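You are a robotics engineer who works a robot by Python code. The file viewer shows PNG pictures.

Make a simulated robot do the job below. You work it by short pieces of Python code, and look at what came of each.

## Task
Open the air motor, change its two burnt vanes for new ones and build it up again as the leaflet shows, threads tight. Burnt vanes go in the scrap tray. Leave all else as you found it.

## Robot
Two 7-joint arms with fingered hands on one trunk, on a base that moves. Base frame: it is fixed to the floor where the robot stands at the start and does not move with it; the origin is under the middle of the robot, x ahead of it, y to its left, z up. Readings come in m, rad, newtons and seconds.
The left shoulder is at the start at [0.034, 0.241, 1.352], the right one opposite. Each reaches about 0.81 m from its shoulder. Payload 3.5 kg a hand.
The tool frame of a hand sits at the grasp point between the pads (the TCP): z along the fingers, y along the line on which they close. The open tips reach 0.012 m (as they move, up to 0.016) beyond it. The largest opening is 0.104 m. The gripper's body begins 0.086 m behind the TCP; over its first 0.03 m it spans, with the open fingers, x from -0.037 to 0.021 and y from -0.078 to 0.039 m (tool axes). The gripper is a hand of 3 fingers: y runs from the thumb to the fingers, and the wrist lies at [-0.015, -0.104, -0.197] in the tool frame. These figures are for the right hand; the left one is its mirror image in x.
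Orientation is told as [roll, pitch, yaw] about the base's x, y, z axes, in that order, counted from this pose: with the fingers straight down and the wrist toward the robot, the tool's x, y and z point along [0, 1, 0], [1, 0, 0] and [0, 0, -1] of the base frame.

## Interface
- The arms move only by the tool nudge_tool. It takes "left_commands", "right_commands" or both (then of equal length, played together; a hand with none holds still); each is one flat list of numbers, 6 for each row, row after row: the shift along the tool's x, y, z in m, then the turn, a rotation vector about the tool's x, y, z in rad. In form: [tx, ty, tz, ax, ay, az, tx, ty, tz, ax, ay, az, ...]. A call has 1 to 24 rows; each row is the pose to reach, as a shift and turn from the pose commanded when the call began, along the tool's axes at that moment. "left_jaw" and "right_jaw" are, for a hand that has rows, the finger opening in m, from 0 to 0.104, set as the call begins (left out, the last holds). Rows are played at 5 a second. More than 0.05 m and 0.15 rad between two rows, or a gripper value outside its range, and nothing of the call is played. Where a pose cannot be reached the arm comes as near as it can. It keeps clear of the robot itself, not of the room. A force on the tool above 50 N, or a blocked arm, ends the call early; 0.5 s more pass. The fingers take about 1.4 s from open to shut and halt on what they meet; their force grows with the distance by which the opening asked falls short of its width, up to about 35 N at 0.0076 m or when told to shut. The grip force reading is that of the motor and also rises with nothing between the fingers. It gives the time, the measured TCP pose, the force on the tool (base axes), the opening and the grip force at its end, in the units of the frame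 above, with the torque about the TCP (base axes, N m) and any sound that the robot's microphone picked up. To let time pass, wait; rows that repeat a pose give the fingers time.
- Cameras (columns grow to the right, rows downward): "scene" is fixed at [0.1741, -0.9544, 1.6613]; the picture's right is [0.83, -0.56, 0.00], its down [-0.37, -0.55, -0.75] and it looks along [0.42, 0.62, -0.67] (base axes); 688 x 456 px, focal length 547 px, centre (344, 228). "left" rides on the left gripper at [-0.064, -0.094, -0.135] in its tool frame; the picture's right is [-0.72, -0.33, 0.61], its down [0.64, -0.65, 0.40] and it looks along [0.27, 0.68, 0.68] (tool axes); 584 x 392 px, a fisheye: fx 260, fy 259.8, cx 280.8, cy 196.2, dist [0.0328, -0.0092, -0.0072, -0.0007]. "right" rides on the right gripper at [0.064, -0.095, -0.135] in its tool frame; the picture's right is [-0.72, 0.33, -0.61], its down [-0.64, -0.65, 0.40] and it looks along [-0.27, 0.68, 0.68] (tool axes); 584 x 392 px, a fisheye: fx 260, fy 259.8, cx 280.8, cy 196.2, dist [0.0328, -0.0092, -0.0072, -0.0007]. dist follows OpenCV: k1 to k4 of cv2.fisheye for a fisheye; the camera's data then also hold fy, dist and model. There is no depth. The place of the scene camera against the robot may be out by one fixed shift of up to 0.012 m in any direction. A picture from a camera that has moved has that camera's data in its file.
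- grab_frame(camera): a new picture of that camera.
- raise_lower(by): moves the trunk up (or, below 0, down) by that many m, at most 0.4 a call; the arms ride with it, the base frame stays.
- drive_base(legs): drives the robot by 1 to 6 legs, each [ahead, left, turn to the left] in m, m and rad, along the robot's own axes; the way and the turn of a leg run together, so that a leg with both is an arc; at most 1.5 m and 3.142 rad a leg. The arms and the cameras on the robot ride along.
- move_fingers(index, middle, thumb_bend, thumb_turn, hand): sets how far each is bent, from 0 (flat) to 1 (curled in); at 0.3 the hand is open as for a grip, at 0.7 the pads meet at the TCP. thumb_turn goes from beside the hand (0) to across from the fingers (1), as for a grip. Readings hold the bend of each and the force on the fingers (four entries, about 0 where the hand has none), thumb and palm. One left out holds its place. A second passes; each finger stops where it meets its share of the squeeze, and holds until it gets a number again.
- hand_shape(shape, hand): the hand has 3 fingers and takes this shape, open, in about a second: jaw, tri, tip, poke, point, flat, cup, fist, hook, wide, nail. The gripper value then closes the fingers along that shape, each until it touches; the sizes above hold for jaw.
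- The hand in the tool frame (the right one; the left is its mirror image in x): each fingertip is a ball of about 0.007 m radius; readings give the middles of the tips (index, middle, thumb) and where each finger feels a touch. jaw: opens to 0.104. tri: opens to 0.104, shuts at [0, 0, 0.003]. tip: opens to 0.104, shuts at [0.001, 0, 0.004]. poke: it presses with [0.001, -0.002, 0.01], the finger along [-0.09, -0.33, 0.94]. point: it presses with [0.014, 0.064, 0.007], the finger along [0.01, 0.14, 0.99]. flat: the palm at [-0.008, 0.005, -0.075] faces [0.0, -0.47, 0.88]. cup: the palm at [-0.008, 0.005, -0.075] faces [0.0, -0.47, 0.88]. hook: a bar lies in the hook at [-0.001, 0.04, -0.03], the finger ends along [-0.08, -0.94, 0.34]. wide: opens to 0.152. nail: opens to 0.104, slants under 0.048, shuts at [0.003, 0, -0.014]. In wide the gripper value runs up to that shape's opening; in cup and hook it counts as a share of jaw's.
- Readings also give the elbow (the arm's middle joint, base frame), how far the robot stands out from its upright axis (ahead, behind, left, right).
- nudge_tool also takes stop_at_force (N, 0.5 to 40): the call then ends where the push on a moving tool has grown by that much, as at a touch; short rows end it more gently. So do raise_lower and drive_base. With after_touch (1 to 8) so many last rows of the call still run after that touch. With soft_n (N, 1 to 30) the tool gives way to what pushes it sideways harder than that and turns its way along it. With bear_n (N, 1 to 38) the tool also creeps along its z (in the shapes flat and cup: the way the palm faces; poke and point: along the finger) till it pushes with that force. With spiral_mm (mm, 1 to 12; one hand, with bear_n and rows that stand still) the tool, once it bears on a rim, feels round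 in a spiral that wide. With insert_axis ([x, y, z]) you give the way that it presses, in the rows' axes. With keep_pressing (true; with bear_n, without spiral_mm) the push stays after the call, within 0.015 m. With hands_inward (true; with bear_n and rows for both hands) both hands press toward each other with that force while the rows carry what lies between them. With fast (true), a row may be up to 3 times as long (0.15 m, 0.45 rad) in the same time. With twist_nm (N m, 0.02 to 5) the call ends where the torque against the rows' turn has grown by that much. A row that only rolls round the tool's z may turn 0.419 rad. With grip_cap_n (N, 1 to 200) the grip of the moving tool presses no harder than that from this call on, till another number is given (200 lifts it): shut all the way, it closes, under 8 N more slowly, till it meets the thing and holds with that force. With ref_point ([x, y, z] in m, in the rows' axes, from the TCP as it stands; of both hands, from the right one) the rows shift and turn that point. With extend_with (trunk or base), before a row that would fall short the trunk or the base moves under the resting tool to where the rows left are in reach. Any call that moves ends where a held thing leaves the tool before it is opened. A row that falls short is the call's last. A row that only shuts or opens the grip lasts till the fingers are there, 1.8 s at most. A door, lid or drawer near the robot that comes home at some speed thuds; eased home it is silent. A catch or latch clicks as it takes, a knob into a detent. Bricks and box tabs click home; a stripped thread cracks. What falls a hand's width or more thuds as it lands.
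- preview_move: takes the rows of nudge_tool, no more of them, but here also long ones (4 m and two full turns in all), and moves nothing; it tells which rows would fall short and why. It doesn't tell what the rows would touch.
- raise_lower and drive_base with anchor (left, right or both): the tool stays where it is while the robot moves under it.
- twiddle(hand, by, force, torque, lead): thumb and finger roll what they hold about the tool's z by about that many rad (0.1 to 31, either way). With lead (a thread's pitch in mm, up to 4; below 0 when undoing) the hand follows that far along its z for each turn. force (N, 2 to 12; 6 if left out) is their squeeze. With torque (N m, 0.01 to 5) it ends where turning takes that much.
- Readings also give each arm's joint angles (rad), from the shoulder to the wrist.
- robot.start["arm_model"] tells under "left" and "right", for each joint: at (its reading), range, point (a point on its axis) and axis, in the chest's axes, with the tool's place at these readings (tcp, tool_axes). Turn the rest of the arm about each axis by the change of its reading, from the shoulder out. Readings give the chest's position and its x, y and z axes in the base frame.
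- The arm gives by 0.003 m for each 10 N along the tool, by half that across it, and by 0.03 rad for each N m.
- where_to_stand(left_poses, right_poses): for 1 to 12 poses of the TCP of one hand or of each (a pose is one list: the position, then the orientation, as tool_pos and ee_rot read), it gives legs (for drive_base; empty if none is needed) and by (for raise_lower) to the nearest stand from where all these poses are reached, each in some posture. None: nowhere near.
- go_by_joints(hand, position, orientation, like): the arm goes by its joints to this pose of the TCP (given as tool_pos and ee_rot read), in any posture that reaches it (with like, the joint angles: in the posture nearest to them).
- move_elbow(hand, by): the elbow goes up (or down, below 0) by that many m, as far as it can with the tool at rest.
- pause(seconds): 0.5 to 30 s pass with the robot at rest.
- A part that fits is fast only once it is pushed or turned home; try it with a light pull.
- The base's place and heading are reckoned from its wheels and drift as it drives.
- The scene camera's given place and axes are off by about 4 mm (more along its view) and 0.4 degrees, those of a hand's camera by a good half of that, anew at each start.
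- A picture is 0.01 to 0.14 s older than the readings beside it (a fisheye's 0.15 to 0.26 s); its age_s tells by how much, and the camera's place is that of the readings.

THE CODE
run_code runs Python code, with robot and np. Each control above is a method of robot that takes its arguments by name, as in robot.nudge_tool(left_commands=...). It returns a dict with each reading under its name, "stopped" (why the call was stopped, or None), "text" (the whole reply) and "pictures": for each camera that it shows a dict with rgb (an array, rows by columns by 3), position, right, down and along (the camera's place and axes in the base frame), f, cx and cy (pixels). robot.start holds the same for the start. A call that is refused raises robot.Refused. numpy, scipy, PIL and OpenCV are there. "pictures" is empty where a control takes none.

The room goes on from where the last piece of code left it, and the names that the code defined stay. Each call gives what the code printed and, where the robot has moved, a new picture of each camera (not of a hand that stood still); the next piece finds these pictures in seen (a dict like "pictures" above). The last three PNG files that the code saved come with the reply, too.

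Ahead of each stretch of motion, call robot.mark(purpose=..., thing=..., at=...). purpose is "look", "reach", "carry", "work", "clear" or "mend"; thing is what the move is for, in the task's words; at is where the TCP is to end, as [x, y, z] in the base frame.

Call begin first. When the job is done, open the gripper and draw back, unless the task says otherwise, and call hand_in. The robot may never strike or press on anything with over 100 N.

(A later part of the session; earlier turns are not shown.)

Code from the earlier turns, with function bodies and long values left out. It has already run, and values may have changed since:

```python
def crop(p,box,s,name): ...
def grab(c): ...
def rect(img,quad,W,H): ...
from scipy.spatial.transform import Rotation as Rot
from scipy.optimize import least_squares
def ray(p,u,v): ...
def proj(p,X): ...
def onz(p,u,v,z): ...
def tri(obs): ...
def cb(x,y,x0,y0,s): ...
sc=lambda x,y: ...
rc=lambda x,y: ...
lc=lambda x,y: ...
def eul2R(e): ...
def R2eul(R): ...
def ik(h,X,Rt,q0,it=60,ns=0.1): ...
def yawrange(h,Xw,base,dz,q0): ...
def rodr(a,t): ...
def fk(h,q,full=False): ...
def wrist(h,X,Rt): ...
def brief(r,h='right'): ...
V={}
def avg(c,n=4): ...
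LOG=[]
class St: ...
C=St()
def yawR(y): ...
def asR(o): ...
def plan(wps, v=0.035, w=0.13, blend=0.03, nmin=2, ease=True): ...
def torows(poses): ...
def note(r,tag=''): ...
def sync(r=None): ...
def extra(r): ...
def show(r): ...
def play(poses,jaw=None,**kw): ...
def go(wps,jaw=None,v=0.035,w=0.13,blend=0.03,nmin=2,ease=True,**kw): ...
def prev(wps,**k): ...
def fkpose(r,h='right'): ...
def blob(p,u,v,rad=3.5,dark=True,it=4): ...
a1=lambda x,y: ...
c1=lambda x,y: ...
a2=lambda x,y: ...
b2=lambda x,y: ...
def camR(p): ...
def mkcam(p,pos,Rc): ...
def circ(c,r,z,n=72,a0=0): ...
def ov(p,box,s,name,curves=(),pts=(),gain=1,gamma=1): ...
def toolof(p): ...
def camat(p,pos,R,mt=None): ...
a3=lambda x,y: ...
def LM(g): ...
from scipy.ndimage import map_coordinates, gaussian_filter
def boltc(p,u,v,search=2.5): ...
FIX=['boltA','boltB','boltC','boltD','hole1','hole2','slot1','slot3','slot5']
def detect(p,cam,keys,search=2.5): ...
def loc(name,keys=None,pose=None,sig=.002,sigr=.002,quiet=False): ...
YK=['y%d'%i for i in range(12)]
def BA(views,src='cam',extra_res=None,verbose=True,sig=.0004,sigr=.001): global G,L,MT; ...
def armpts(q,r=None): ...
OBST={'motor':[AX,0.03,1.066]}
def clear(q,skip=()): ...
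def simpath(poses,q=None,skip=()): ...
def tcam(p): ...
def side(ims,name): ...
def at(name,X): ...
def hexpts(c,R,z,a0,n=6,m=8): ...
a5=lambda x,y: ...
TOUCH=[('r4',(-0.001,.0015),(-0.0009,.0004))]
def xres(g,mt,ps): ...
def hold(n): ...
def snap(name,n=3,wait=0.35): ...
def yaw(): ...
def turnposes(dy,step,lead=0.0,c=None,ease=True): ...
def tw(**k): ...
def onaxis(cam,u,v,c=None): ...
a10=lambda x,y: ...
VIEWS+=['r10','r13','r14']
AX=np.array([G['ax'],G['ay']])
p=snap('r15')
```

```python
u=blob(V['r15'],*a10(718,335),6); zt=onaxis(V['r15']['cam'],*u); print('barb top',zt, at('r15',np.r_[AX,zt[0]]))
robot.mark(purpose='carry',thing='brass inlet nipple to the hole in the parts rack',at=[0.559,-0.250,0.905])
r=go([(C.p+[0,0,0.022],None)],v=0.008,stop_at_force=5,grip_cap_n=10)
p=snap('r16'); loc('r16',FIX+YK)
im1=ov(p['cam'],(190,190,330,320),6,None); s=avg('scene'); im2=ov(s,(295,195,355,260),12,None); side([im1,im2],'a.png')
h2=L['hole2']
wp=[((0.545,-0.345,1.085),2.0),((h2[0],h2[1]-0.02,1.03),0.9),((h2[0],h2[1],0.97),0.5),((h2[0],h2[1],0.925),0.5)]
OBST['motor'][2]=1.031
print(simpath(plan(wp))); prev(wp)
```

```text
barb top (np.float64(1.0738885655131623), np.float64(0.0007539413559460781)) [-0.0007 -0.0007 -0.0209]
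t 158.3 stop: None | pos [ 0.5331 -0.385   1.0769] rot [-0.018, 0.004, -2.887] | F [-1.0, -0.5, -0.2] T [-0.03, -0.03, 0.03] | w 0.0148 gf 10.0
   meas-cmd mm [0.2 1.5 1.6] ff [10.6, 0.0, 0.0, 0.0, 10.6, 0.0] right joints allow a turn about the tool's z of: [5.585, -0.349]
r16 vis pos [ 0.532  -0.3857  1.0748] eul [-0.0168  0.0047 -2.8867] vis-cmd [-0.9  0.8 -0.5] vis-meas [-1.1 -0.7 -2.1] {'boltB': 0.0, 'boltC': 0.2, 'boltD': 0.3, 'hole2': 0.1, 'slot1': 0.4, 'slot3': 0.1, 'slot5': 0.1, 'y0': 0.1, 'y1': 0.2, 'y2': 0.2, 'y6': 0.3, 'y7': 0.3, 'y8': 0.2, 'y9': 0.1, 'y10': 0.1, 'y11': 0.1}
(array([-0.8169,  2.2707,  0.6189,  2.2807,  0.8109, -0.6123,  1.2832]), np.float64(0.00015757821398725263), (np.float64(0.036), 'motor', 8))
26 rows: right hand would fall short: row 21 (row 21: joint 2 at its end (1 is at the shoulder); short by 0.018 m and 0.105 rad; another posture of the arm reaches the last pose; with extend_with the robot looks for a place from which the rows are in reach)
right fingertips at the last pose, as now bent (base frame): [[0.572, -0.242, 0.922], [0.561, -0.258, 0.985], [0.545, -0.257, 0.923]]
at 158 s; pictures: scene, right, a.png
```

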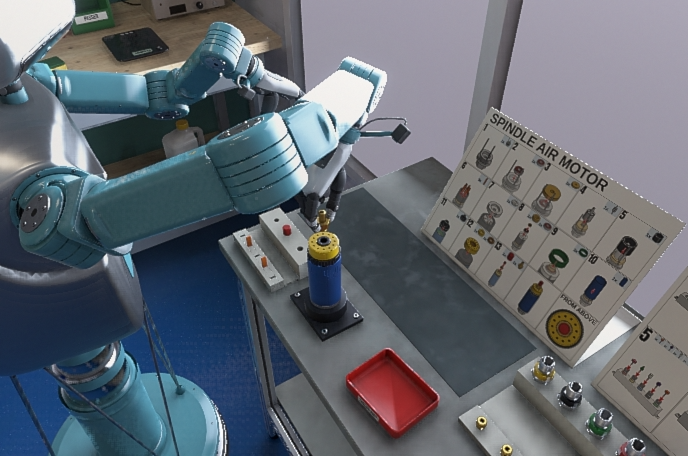

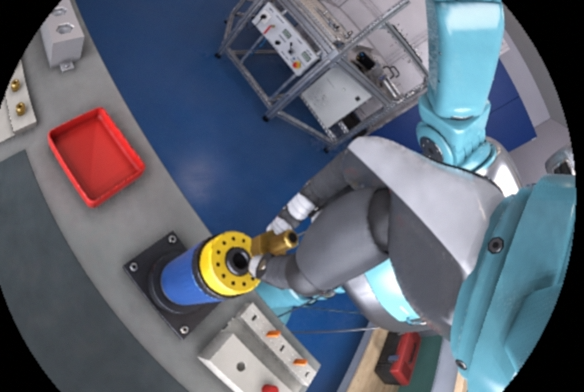

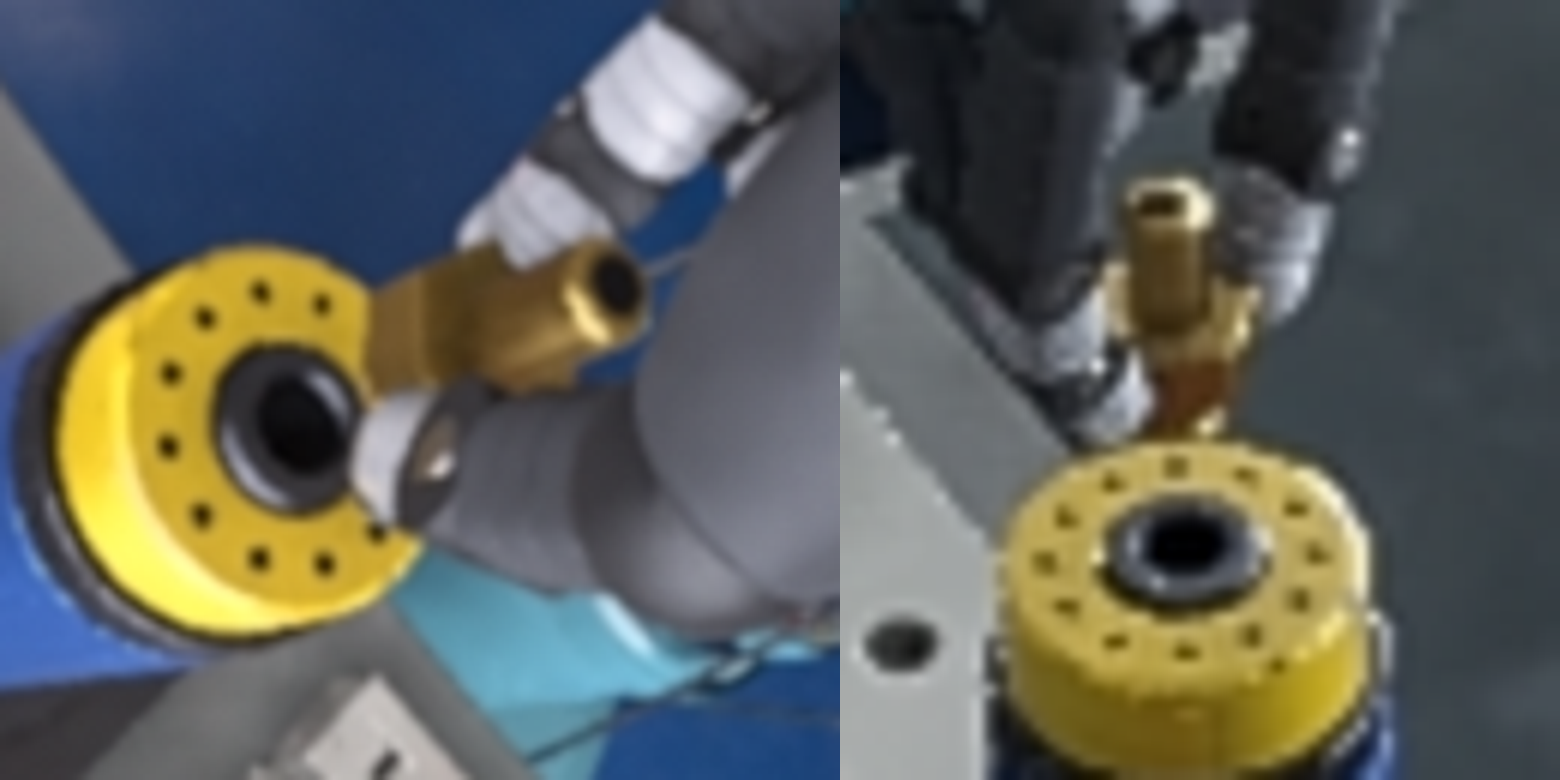

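```python
def chan(p,f=None):
    im=p['rgb'].astype(float); return im.mean(2) if f is None else f(im)
def edgepts(cam,c,r,z,span=0.002,sign=0,f=None,angs=None,minstep=8):
    g=chan(cam,f); angs=np.arange(0,360,7.5) if angs is None else np.array(angs); out=[]
    t=np.linspace(-span,span,41)
    for a in np.radians(angs):
        X=np.c_[c[0]+(r+t)*np.cos(a),c[1]+(r+t)*np.sin(a),np.full(41,z)]; uv=proj(cam,X)
        pr=map_coordinates(g,[uv[:,1],uv[:,0]],order=3,mode='nearest'); dpx=np.linalg.norm(uv[-1]-uv[0])/40
        gr=np.gradient(pr)/dpx; gr=np.abs(gr) if sign==0 else gr*sign; i=gr.argmax()
        if 1<i<39 and gr[i]>minstep: out.append(X[i])
    return np.array(out)
def fitcirc(X,r=None):
    c0=X[:,:2].mean(0); f=(lambda x:np.linalg.norm(X[:,:2]-x[:2],axis=1)-(x[2] if r is None else r))
    s=least_squares(f,np.r_[c0,np.linalg.norm(X[:,:2]-c0,axis=1).mean() if r is None else r],loss='cauchy',f_scale=.0002,x_scale=.001)
    return s.x,len(X),round(float(np.median(np.abs(s.fun)))*1000,2)
for v in('r6','r7'):
    for k in('hole1','hole2'): print(v,k,fitcirc(edgepts(V[v]['cam'],L[k],.0055,L[k][2],sign=1)))
print('bore',fitcirc(edgepts(V['r16']['cam'],AX,.006,1.031,sign=1,minstep=4)))
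def ontz(p,u,v,z): return onz(tcam(p),u,v,z)
for v in('r15','r16'):
    u=blob(V[v],*a10(718,335),6); print(v,u,ontz(V[v],*u,-0.0209))
b=ontz(V['r16'],*u,-0.0209)
ims=[]
for v in('r14','r15','r16'):
    c=at(v,np.r_[AX,1.068]) if v=='r14' else np.array([-0.0007,-0.0007,-0.0209])
    ims.append(ov(tcam(V[v]),(240,222,305,280),10,None,[circ(c,.0058,c[2]+.001),circ(c,.0122,c[2]+.0208,36),circ(c,.0122,c[2]+.031,36)],gamma=.7))
side(ims,'a.png')
```

```text
r6 hole1 (array([ 0.5633, -0.1452,  0.0055]), 48, 0.08)
r6 hole2 (array([ 0.559 , -0.2506,  0.0065]), 48, 0.07)
r7 hole1 (array([ 0.5632, -0.1451,  0.0055]), 48, 0.07)
r7 hole2 (array([ 0.559 , -0.2507,  0.0065]), 48, 0.09)
bore (array([ 0.5333, -0.3851,  0.0061]), 43, 0.19)
r15 (np.float64(292.27752433636266), np.float64(236.92273429361688)) [-0.0001 -0.0003 -0.0209]
r16 (np.float64(292.3023546725533), np.float64(237.00949227373067)) [-0.0001 -0.0003 -0.0209]
at 158 s; pictures: a.png
```

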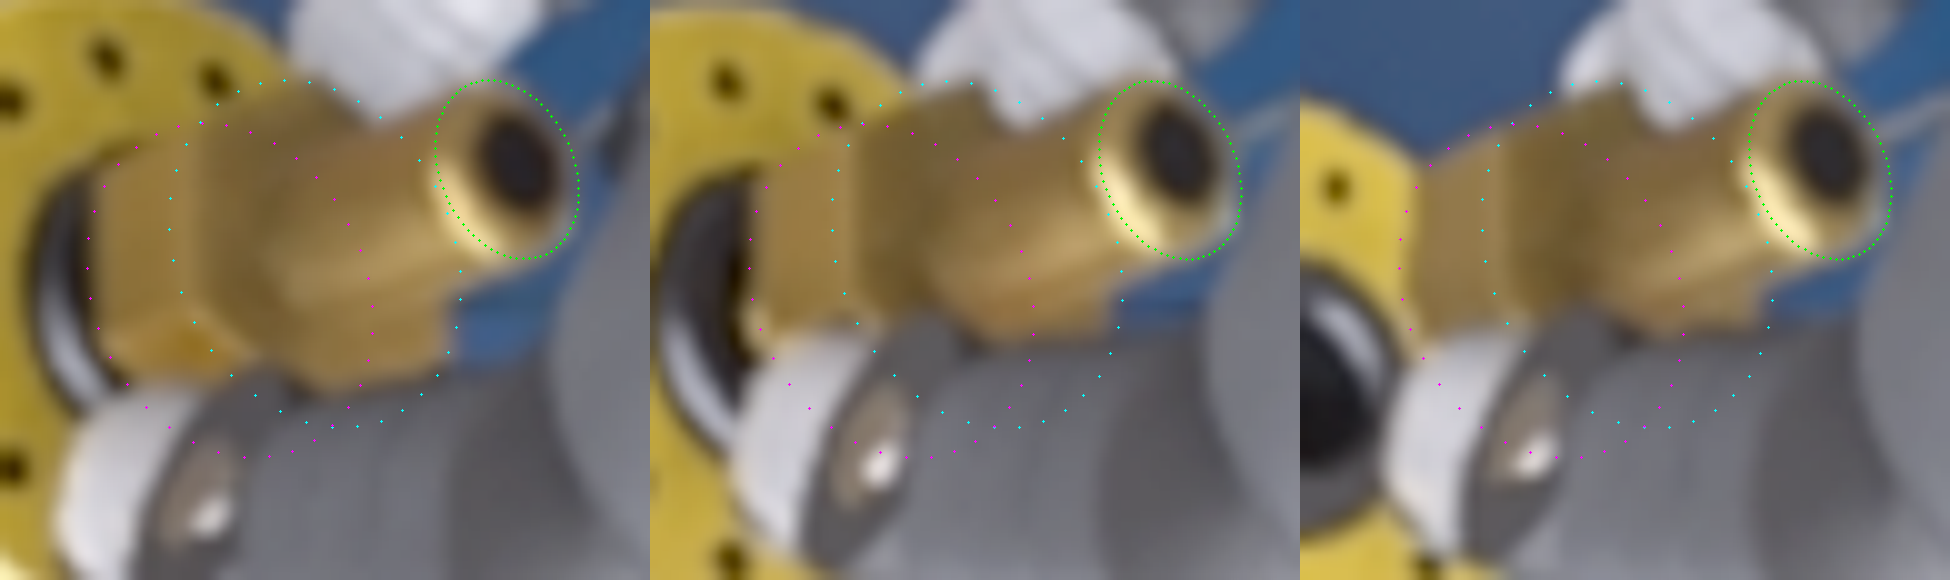

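```python
def Rz(a): return Rot.from_euler('z',a).as_matrix()
def rel(Rg,y):  # same tilt in the hand as Rg, turned to yaw y
    return Rz(y-R2eul(Rg)[2])@Rg
Rg=V['r15']['pose'][1]; dax=Rg.T@[0,0,-1.]; nb=np.array([-0.0004,-0.0005,-0.0209])+dax*0.038; print(dax,nb)
h2=np.array([0.559,-0.2506,0.8905]); Rf=rel(Rg,0.5); pf=h2+[0,0,0.008]-Rf@nb; print(pf)
for wp in ([((0.545,-0.35,1.085),rel(Rg,2.0)),((0.555,-0.29,1.07),rel(Rg,0.7)),((pf[0],pf[1],0.98),Rf),(pf,Rf)],):
    print(simpath(plan(wp,w=0.145))); rr=prev(wp,w=0.145)
```

```text
[0.0167 0.0042 0.9999] [ 0.0002 -0.0003  0.0171]
[ 0.5593 -0.2504  0.9156]
(array([-0.8531,  2.2835,  0.6263,  2.2761,  0.7614, -0.6326,  1.3151]), np.float64(2.5660965873142313e-06), (np.float64(0.033), 'motor', 8))
25 rows: every row is in reach
right fingertips at the last pose, as now bent (base frame): [[0.572, -0.242, 0.912], [0.561, -0.257, 0.975], [0.545, -0.257, 0.913]]
at 158 s; pictures: scene
```

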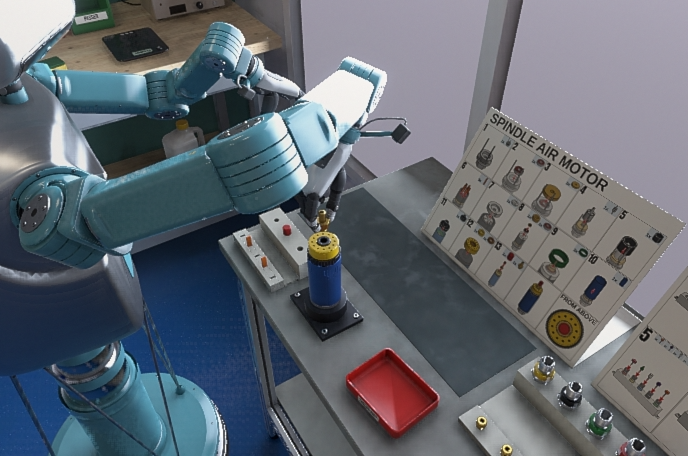

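```python
ps=plan(wp,w=0.148,ease=True)
if len(ps)>24:
    ps=plan(wp,w=0.149,v=0.042)
print(len(ps), max(np.linalg.norm(Rot.from_matrix(b[1]@a[1].T).as_rotvec()) for a,b in zip(ps,ps[1:])))
r=play(ps)
p=snap('r17'); pos,R=loc('r17',FIX)
print('barb',ontz(p,*blob(p,292.3,237,6),-0.0209),'bottom - hole',(pos+R@nb-h2)*1000)
ov(p['cam'],(190,190,330,320),7,'a.png',[circ(h2,.0065,h2[2])])
```

```text
24 0.1449248462260547
t 163.7 stop: None | pos [ 0.5593 -0.2474  0.9158] rot [-0.014, 0.005, 0.497] | F [-0.5, -0.4, -0.4] T [0.02, 0.0, 0.0] | w 0.0148 gf 9.8
   meas-cmd mm [-0.   3.   0.2] ff [10.4, 0.0, 0.1, 0.0, 10.5, 0.1] right joints allow a turn about the tool's z of: [1.047, -0.349]
r17 vis pos [ 0.5596 -0.2477  0.918 ] eul [-0.0144  0.0042  0.4982] vis-cmd [0.3 2.7 2.4] vis-meas [ 0.3 -0.3  2.2] {'boltD': 0.1, 'hole1': 0.1, 'slot1': 0.1, 'slot3': 0.1, 'slot5': 0.1}
barb [ 0.0009 -0.0014 -0.0209] bottom - hole [ 0.2321  2.7122 10.4114]
at 164 s; pictures: scene, right, a.png
```

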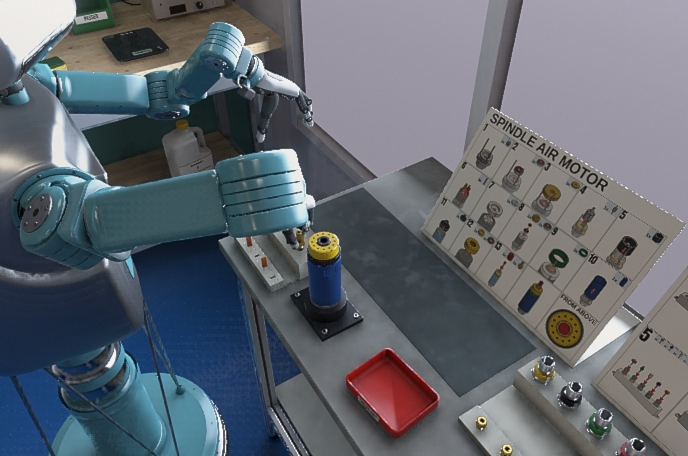

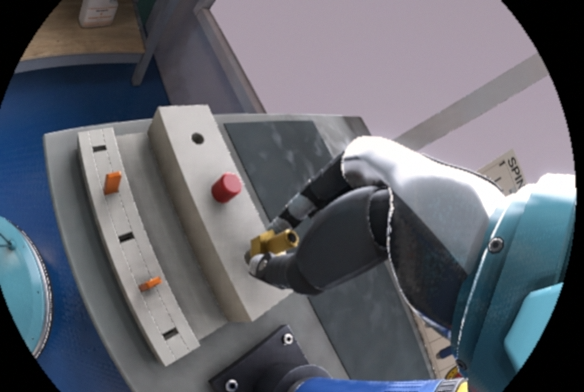

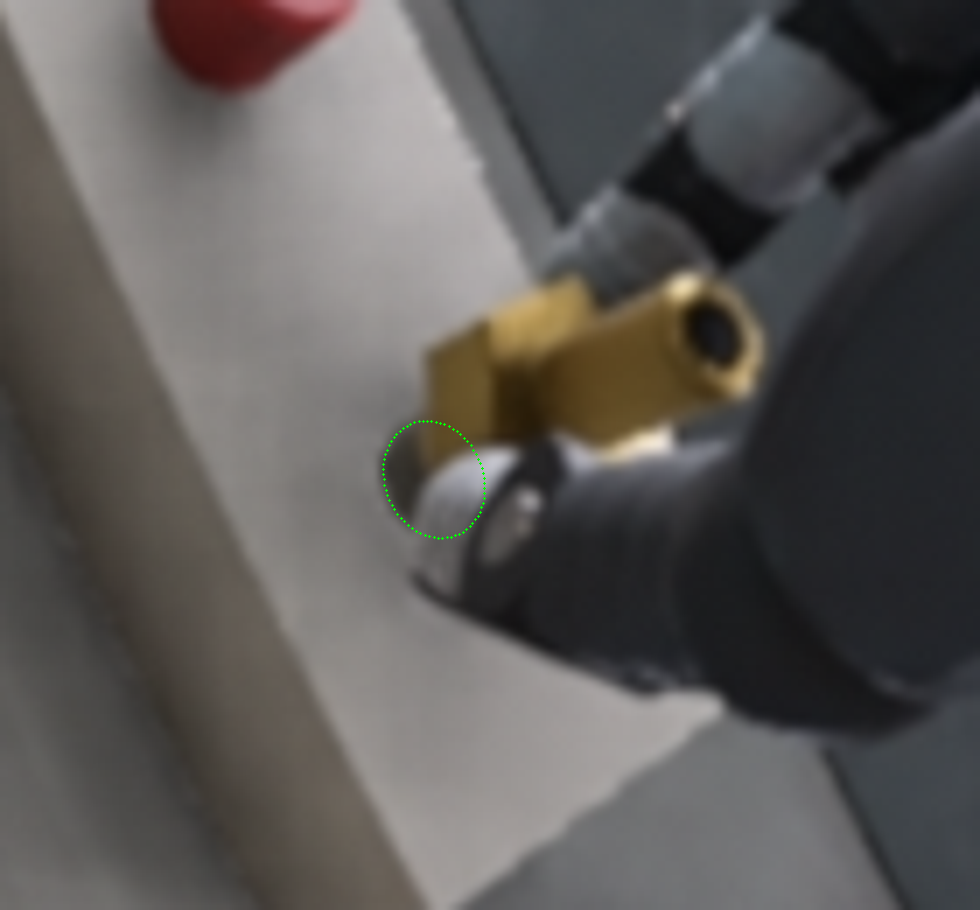

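```python
def vsync(name): C.p,C.R=V[name]['pose'][0].copy(),V[name]['pose'][1].copy()
vsync('r17')
r=go([(h2+[0,0,0.004]-Rf@nb,Rf)],v=0.005)
p=snap('r18'); pos,R=loc('r18',FIX); e=pos+R@nb-h2; print('bottom - hole',e*1000)
if np.abs(e[:2]).max()<0.001:
    r=go([(C.p+[-e[0],-e[1],-0.002],None),(C.p+[-e[0],-e[1],-0.014],None)],v=0.003,stop_at_force=3,ease=False,blend=0)
    p=snap('r19'); pos,R=loc('r19',FIX); e=pos+R@nb-h2; print('bottom - hole',e*1000,r.get('right_touch'))
ov(p['cam'],(190,190,330,320),7,'a.png',[circ(h2,.0065,h2[2])])
```

```text
t 164.7 stop: None | pos [ 0.5583 -0.2503  0.9099] rot [-0.023, 0.002, 0.505] | F [0.6, 0.3, -1.2] T [0.03, 0.01, 0.02] | w 0.0148 gf 10.1
   meas-cmd mm [-1.   0.1 -1.7] ff [10.8, 0.0, 0.1, 0.1, 10.2, 0.0] right joints allow a turn about the tool's z of: [1.047, -0.524]
r18 vis pos [ 0.559  -0.2506  0.9091] eul [-0.0132  0.0002  0.4984] vis-cmd [-0.3 -0.2 -2.5] vis-meas [ 0.7 -0.3 -0.8] {'boltD': 0.2, 'hole1': 0.1, 'slot1': 0.1, 'slot3': 0.1, 'slot5': 0.2}
bottom - hole [-0.3167 -0.1633  1.5152]
t 166.1 stop: stopped in row 4 (right hand): the force on the tool changed by as much as was asked; the commanded pose now lies on the row's line, as far along as the tool got | pos [ 0.5604 -0.2505  0.9041] rot [-0.023, 0.0, 0.505] | F [-0.8, -1.5, 0.9] T [-0.02, 0.0, 0.03] | w 0.0152 gf 10.4
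   meas-cmd mm [0. 0. 0.] ff [11.7, 0.1, 0.1, 0.0, 10.9, 0.1] right joints allow a turn about the tool's z of: [1.047, -0.524] / stopped in row 4 (right hand): the force on the tool changed by as much as was asked; the commanded pose now lies on the row's line, as far along as the tool got
r19 vis pos [ 0.5596 -0.2507  0.904 ] eul [-0.0214 -0.0005  0.5061] vis-cmd [-0.8 -0.2 -0.1] vis-meas [-0.8 -0.2 -0.1] {'boltD': 0.1, 'hole1': 0.1, 'slot1': 0.1, 'slot3': 0.1, 'slot5': 0.1}
bottom - hole [ 0.419  -0.3534 -3.563 ] [[0.0006, 0.0107, 0.0047], None, [-0.0001, -0.0111, 0.0032]]
at 166 s; pictures: scene, right, a.png
```

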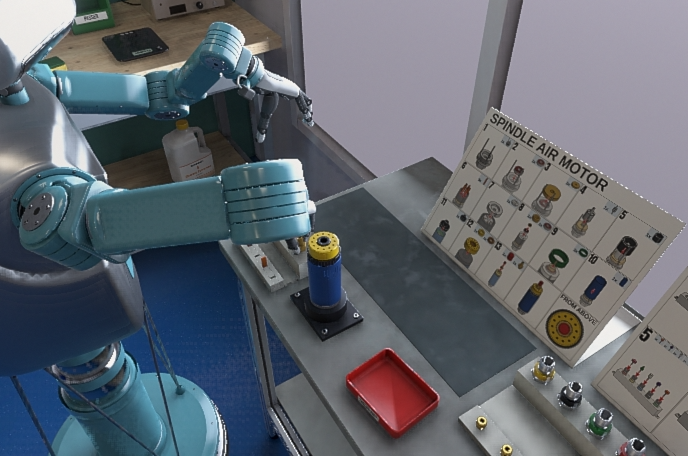

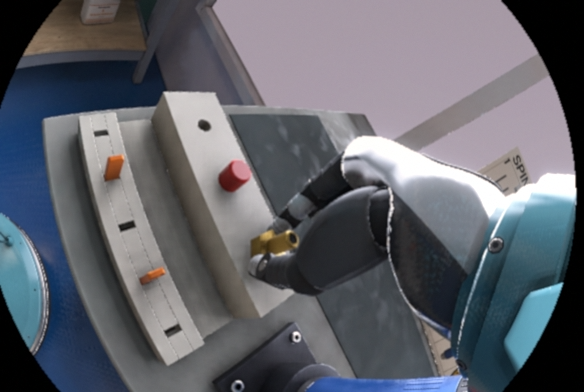

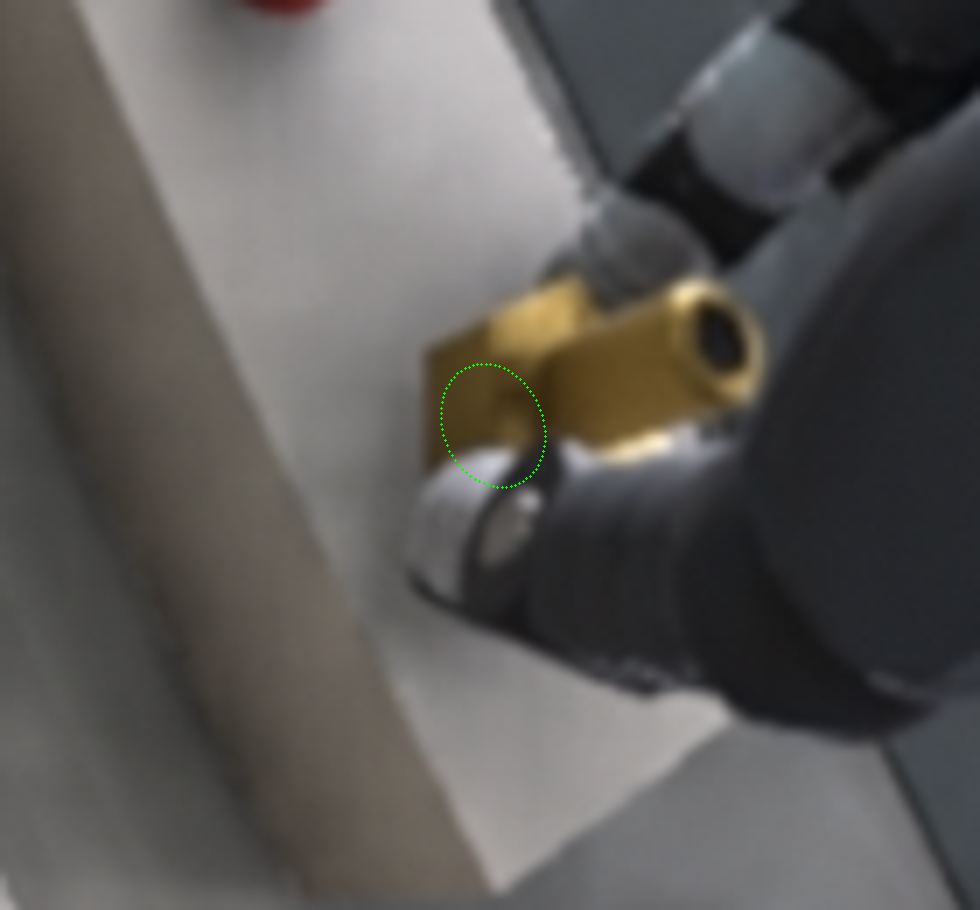

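```python
r=go([(C.p+[-0.0004,-0.0002,-0.005],None)],v=0.0015,stop_at_force=4,ease=False)
p=snap('r20'); pos,R=loc('r20',FIX); e=pos+R@nb-h2; print('bottom - hole',e*1000,r.get('right_touch'))
ov(p['cam'],(190,190,330,320),7,'a.png',[circ(h2,.0065,h2[2])])
```

```text
t 167.2 stop: stopped in row 3 (right hand): the force on the tool changed by as much as was asked; the commanded pose now lies on the row's line, as far along as the tool got | pos [ 0.5603 -0.2506  0.9041] rot [-0.023, 0.0, 0.505] | F [0.1, 1.0, 1.1] T [-0.01, 0.01, -0.01] | w 0.0152 gf 9.7
   meas-cmd mm [0. 0. 0.] ff [12.0, 0.1, 0.0, 0.1, 10.5, 0.0] right joints allow a turn about the tool's z of: [1.047, -0.524] / stopped in row 3 (right hand): the force on the tool changed by as much as was asked; the commanded pose now lies on the row's line, as far along as the tool got
r20 vis pos [ 0.5594 -0.2508  0.904 ] eul [-0.021  -0.0009  0.5064] vis-cmd [-0.9 -0.2 -0.1] vis-meas [-0.9 -0.2 -0.1] {'boltD': 0.2, 'hole1': 0.2, 'slot1': 0.2, 'slot3': 0.1, 'slot5': 0.1}
bottom - hole [ 0.1309 -0.44   -3.5469] [[0.0015, 0.0109, 0.0045], None, [-0.0002, -0.0117, 0.0025]]
at 167 s; pictures: scene, a.png
```

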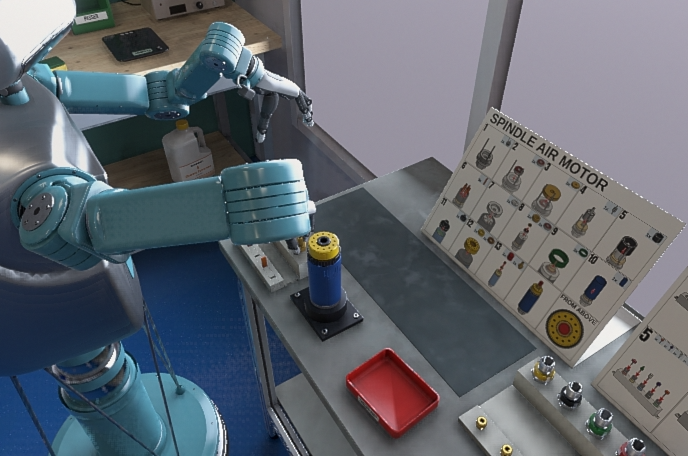

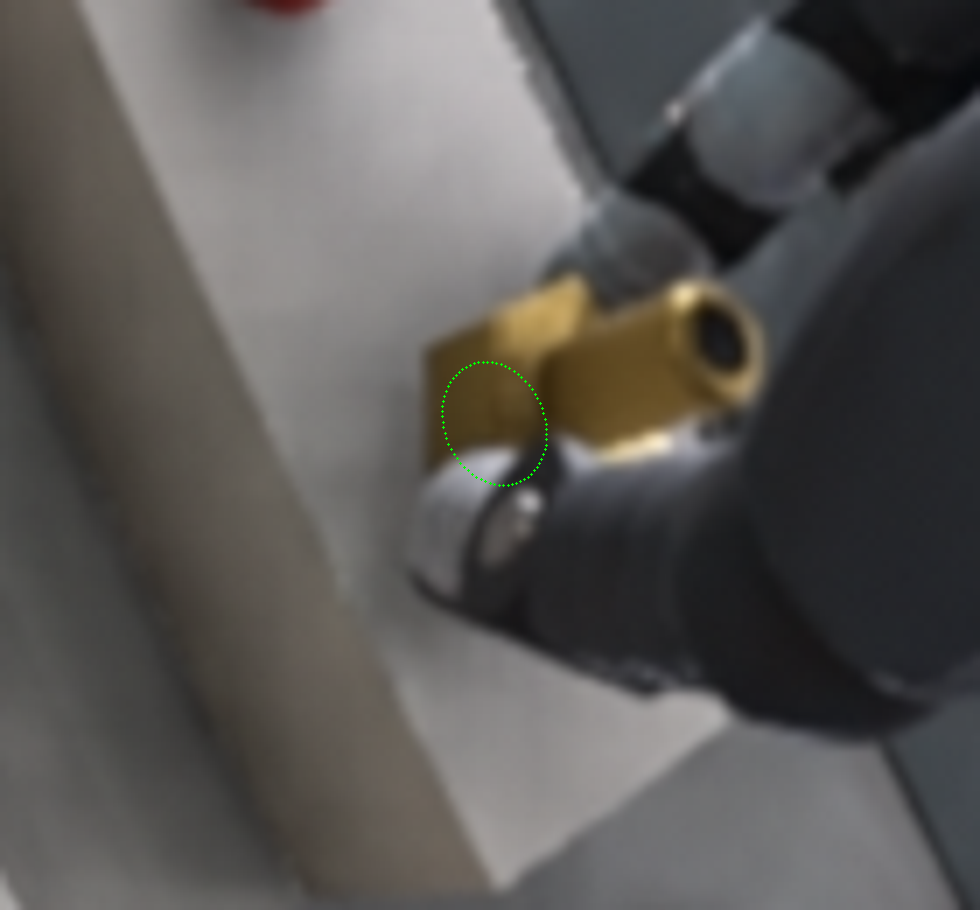

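```python
vsync('r20'); PLACE={'nipple':V['r20']['pose'],'red':V['r7']['pose']}
robot.mark(purpose='clear',thing='brass inlet nipple',at=[0.559,-0.251,0.95])
r=play(hold(2)+plan([(C.p+[0,0,0.04],None)],v=0.02,ease=False),jaw=0.04)
p=snap('r21'); loc('r21',FIX); ov(p['cam'],(170,180,330,320),7,'a.png')
robot.mark(purpose='reach',thing='yellow exhaust cap',at=[AX[0],AX[1],1.027])
wp=[((0.555,-0.265,1.04),0.5),((AX[0],AX[1]+0.02,1.075),0.3),((AX[0],AX[1],1.06),0.3)]
print(simpath(plan(wp)))
r=go(wp,blend=0.04)
r=robot.hand_shape(shape='tri',hand='right'); note(r); print(r['right_fingertips'],r['right_bend'])
p=snap('r22'); loc('r22',FIX+YK)
```

```text
t 169.7 stop: None | pos [ 0.5585 -0.2531  0.9442] rot [-0.023, 0.002, 0.505] | F [-0.2, 0.3, -0.8] T [0.0, -0.01, 0.0] | w 0.04 gf 0.0
   meas-cmd mm [-0.9 -2.3  0.2] ff [0.1, 0.0, 0.1, 0.1, 0.1, 0.1] right joints allow a turn about the tool's z of: [1.222, -0.349]
r21 vis pos [ 0.5587 -0.2518  0.9426] eul [-0.0217 -0.0001  0.5061] vis-cmd [-0.6 -1.  -1.4] vis-meas [ 0.2  1.3 -1.6] {'boltA': 0.2, 'boltD': 0.4, 'hole1': 0.2, 'slot1': 0.1, 'slot3': 0.1, 'slot5': 0.0}
(array([ 0.1481,  1.7264,  0.2329,  2.2874,  1.5386, -1.0621,  0.5143]), np.float64(1.6986587733846434e-05), (np.float64(0.049), 'motor', 11))
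t 171.7 stop: None | pos [ 0.5337 -0.3854  1.0606] rot [0.001, 0.006, 0.299] | F [0.8, 0.2, 0.1] T [-0.01, -0.02, -0.02] | w 0.04 gf 0.1
   meas-cmd mm [ 0.5 -0.7  0.6] ff [0.1, 0.1, 0.1, 0.1, 0.0, 0.0] right joints allow a turn about the tool's z of: [2.443, -3.491]
[[0.0108, 0.0579, 0.0024], [-0.0088, 0.0547, 0.0036], [-0.0009, -0.0578, 0.0019]] [0.32, 0.33, 0.34, 0.98]
r22 vis pos [ 0.5336 -0.3844  1.0598] eul [-0.0004  0.0053  0.2991] vis-cmd [ 0.4  0.3 -0.2] vis-meas [ 0.1  1.  -0.7] {'boltA': 0.1, 'boltB': 0.0, 'boltC': 1.2, 'boltD': 0.1, 'hole1': 0.1, 'slot1': 0.1, 'slot3': 0.2, 'slot5': 0.2, 'y0': 0.2, 'y1': 0.2, 'y2': 0.3, 'y3': 0.1, 'y4': 0.3, 'y5': 0.3, 'y6': 0.1, 'y7': 0.2, 'y8': 0.1, 'y9': 0.3, 'y10': 0.2, 'y11': 0.2}
at 173 s; pictures: scene, right, a.png
```

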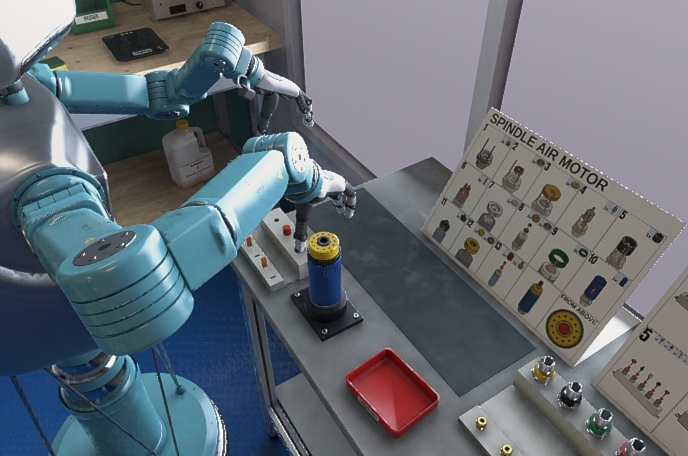

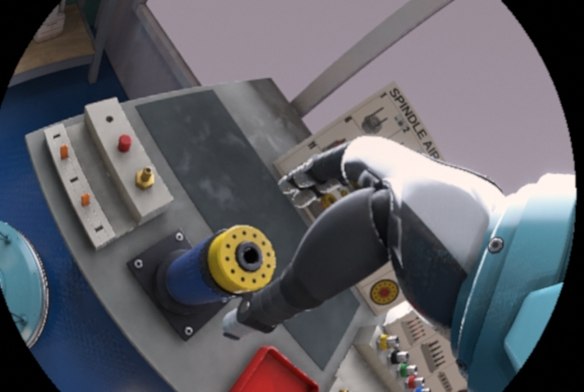

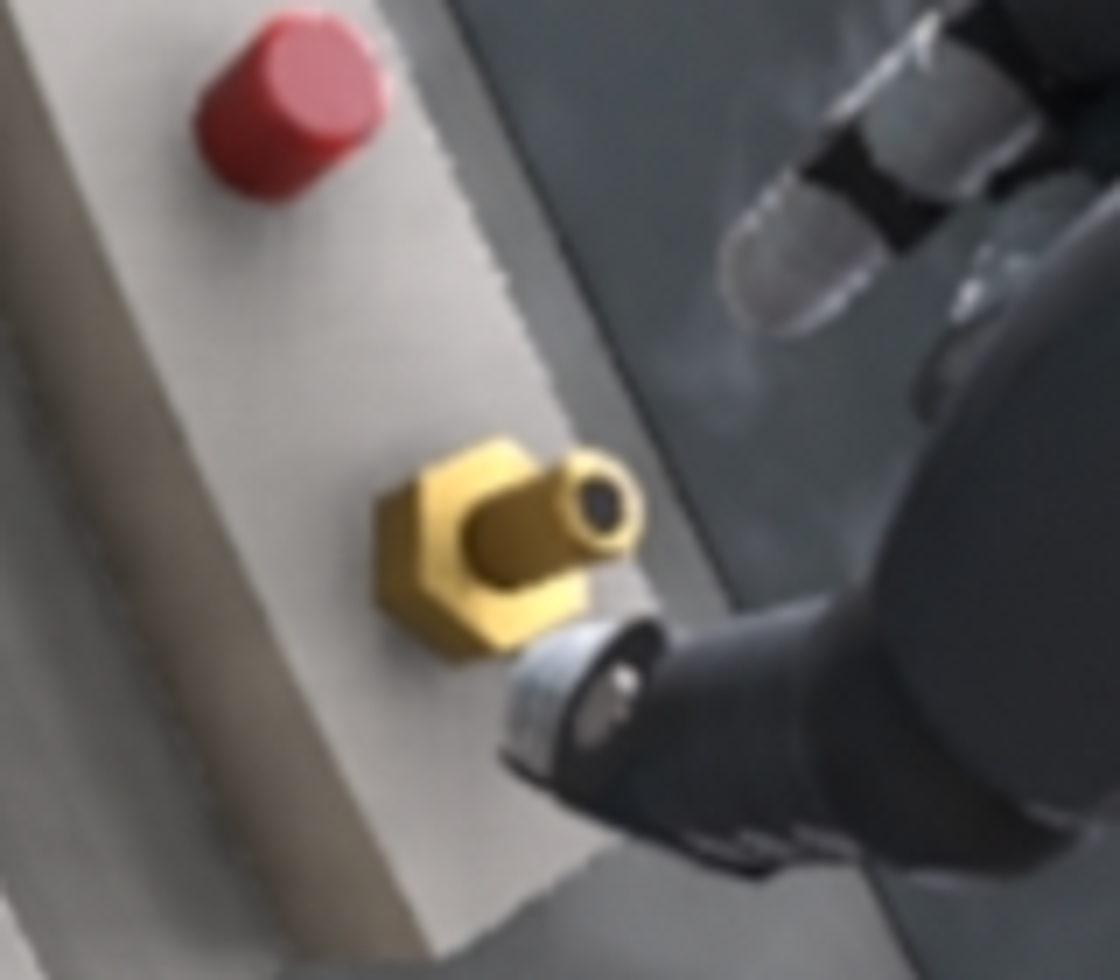

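```python
def grip(cap,n=2,jaw=0.0):
    r=play(hold(n),jaw=jaw,grip_cap_n=cap); print('   tips',r['right_fingertips'],'touch',r.get('right_touch')); return r
cv=[circ(AX,.026,1.028),circ(AX,.026,1.012),circ(AX,.029,1.0115),circ(AX,.029,1.000),circ(AX,.011,1.0305)]
ov(V['r22']['cam'],(170,210,290,315),9,'b.png',cv,gamma=.7)
r=go([((AX[0],AX[1],1.0245),0.3)],v=0.02,jaw=0.07)
r=grip(15,5)
p=snap('r23'); loc('r23',FIX+YK); print(at('r23',np.r_[AX,1.029]))
ov(p['cam'],(190,180,340,320),7,'a.png',gamma=.8)
```

```text
t 174.2 stop: None | pos [ 0.5333 -0.3856  1.0249] rot [-0.001, 0.007, 0.298] | F [0.7, 0.4, 0.5] T [-0.06, 0.01, -0.04] | w 0.0698 gf 0.1
   meas-cmd mm [ 0.1 -0.9  0.4] ff [0.0, 0.1, 0.0, 0.0, 0.1, 0.0] right joints allow a turn about the tool's z of: [2.443, -3.491]
t 176.6 stop: None | pos [ 0.5337 -0.3856  1.0248] rot [-0.002, 0.01, 0.297] | F [-0.6, -1.0, 1.0] T [-0.02, 0.01, -0.01] | w 0.0445 gf 14.6
   meas-cmd mm [ 0.5 -0.9  0.3] ff [6.9, 7.6, 0.0, 0.0, 14.5, 0.0] right joints allow a turn about the tool's z of: [2.443, -3.491]
   tips [[0.0084, 0.0286, 0.005], [-0.008, 0.0292, 0.0043], [0.0001, -0.0312, 0.0027]] touch [[0.0073, 0.0257, 0.0045], [-0.0072, 0.0238, 0.0045], [0.0001, -0.0252, 0.0031]]
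r23 vis pos [ 0.5339 -0.3856  1.0238] eul [-0.0005  0.0065  0.2989] vis-cmd [ 0.7 -0.8 -0.7] vis-meas [ 0.2  0.  -1. ] {'boltA': 0.1, 'boltB': 0.0, 'boltC': 1.0, 'boltD': 0.1, 'hole1': 0.1, 'slot1': 0.1, 'slot3': 0.1, 'slot5': 0.1, 'y0': 0.2, 'y1': 0.2, 'y2': 0.2, 'y3': 0.2, 'y4': 0.4, 'y5': 0.4, 'y6': 0.3, 'y10': 0.3, 'y11': 0.4}
[ 0.001  -0.0005 -0.0052]
at 177 s; pictures: scene, right, b.png, a.png
```

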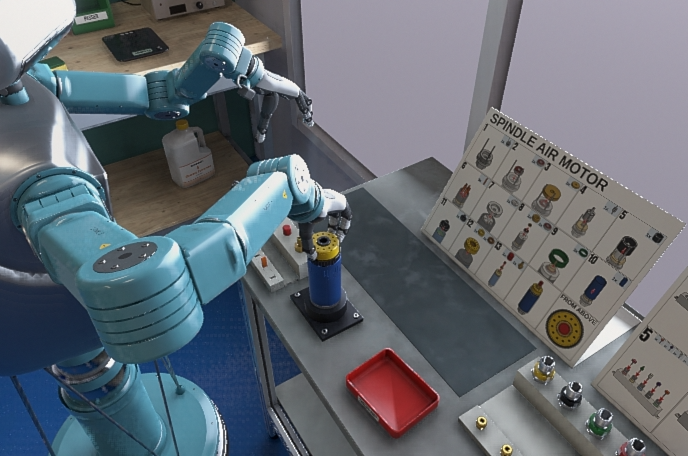

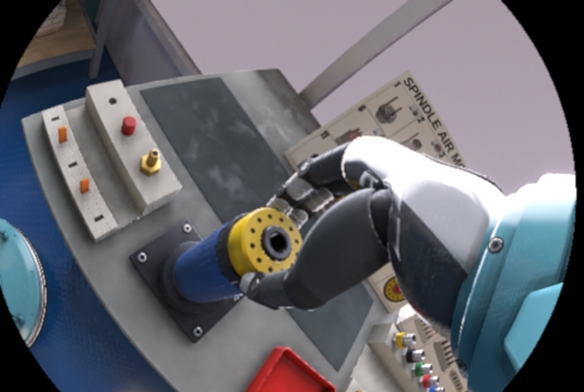

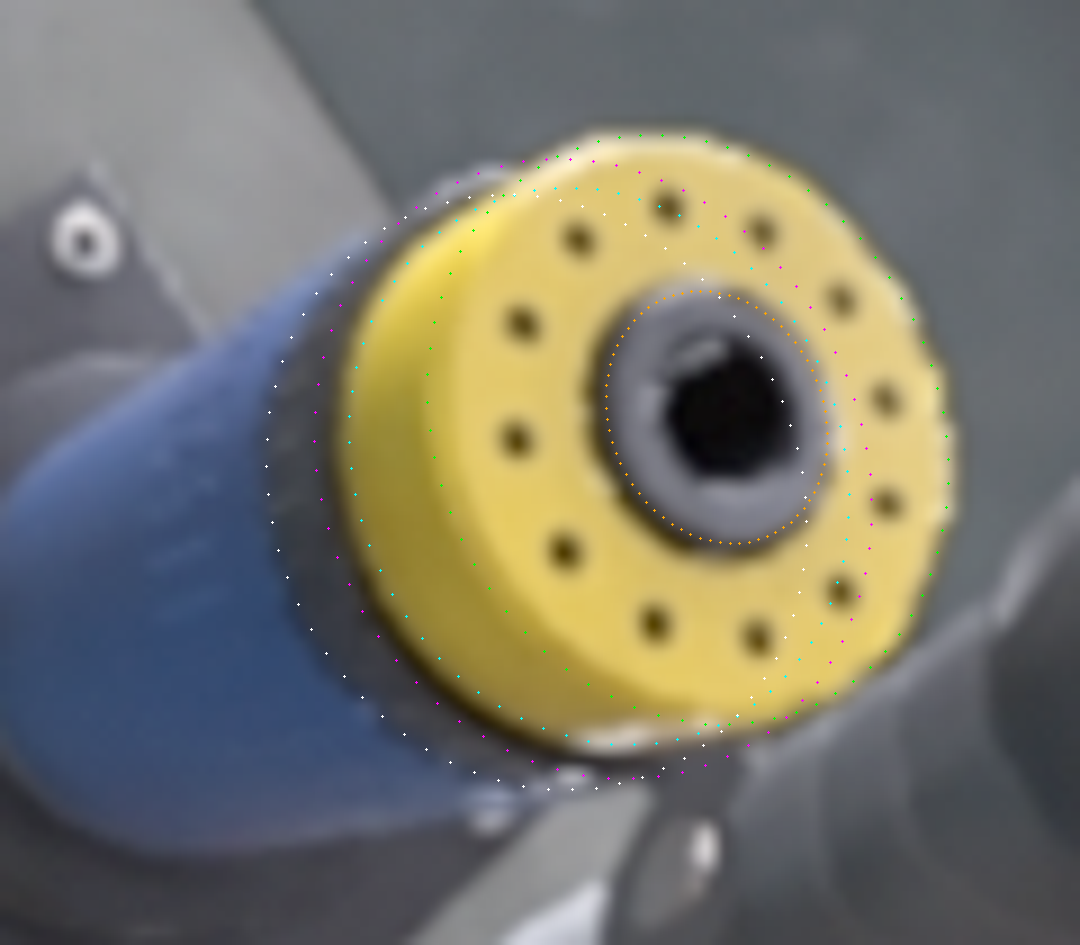

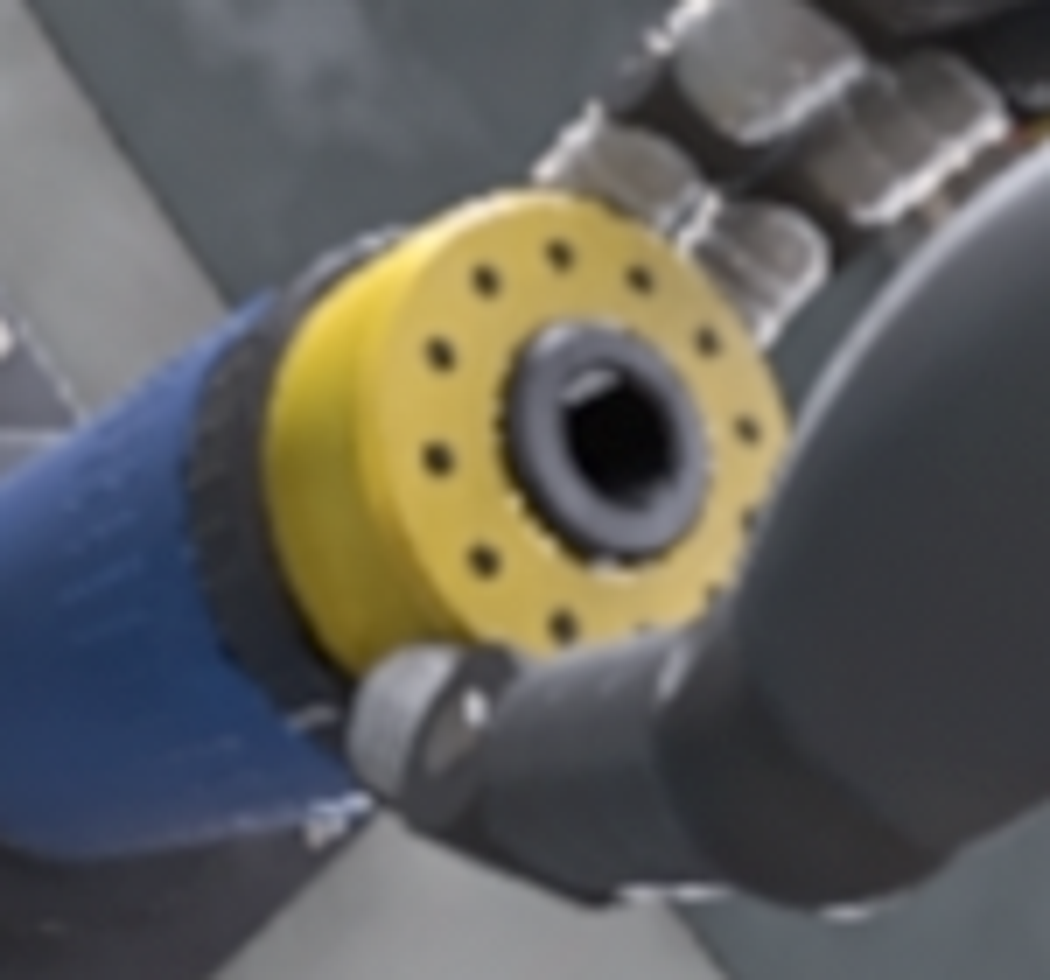

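```python
robot.mark(purpose='work',thing='lift off the yellow exhaust cap',at=[AX[0],AX[1],1.06])
r=go([(C.p+[0,0,0.035],None)],v=0.006,stop_at_force=15)
print(r['right_fingertips'],r.get('right_touch'))
p=snap('r24'); loc('r24',FIX)
def scn(box=(285,195,365,275),s=10,gamma=.8): return ov(avg('scene'),box,s,None,gamma=gamma)
side([ov(p['cam'],(170,190,330,325),6,None,gamma=.8),scn()],'a.png')
```

```text
t 178.6 stop: None | pos [ 0.5322 -0.3857  1.0588] rot [-0.002, 0.006, 0.299] | F [-0.5, -0.4, -0.4] T [0.0, -0.01, -0.01] | w 0.0442 gf 15.1
   meas-cmd mm [-1.  -1.  -0.7] ff [6.8, 7.6, 0.1, 0.0, 14.5, 0.0] right joints allow a turn about the tool's z of: [2.443, -3.491] / heard: pop
[[0.0084, 0.0286, 0.005], [-0.008, 0.0292, 0.0043], [0.0001, -0.0312, 0.0027]] [[0.0065, 0.025, 0.0039], [-0.0074, 0.0244, 0.004], [0.0002, -0.0262, 0.003]]
r24 vis pos [ 0.5324 -0.3848  1.0578] eul [-0.0005  0.0033  0.2992] vis-cmd [-0.8 -0.1 -1.7] vis-meas [ 0.2  0.9 -1. ] {'boltA': 0.1, 'boltB': 0.2, 'boltC': 0.7, 'boltD': 0.2, 'hole1': 0.0, 'slot1': 0.1, 'slot3': 0.1, 'slot5': 0.1}
at 179 s; pictures: scene, right, a.png
```

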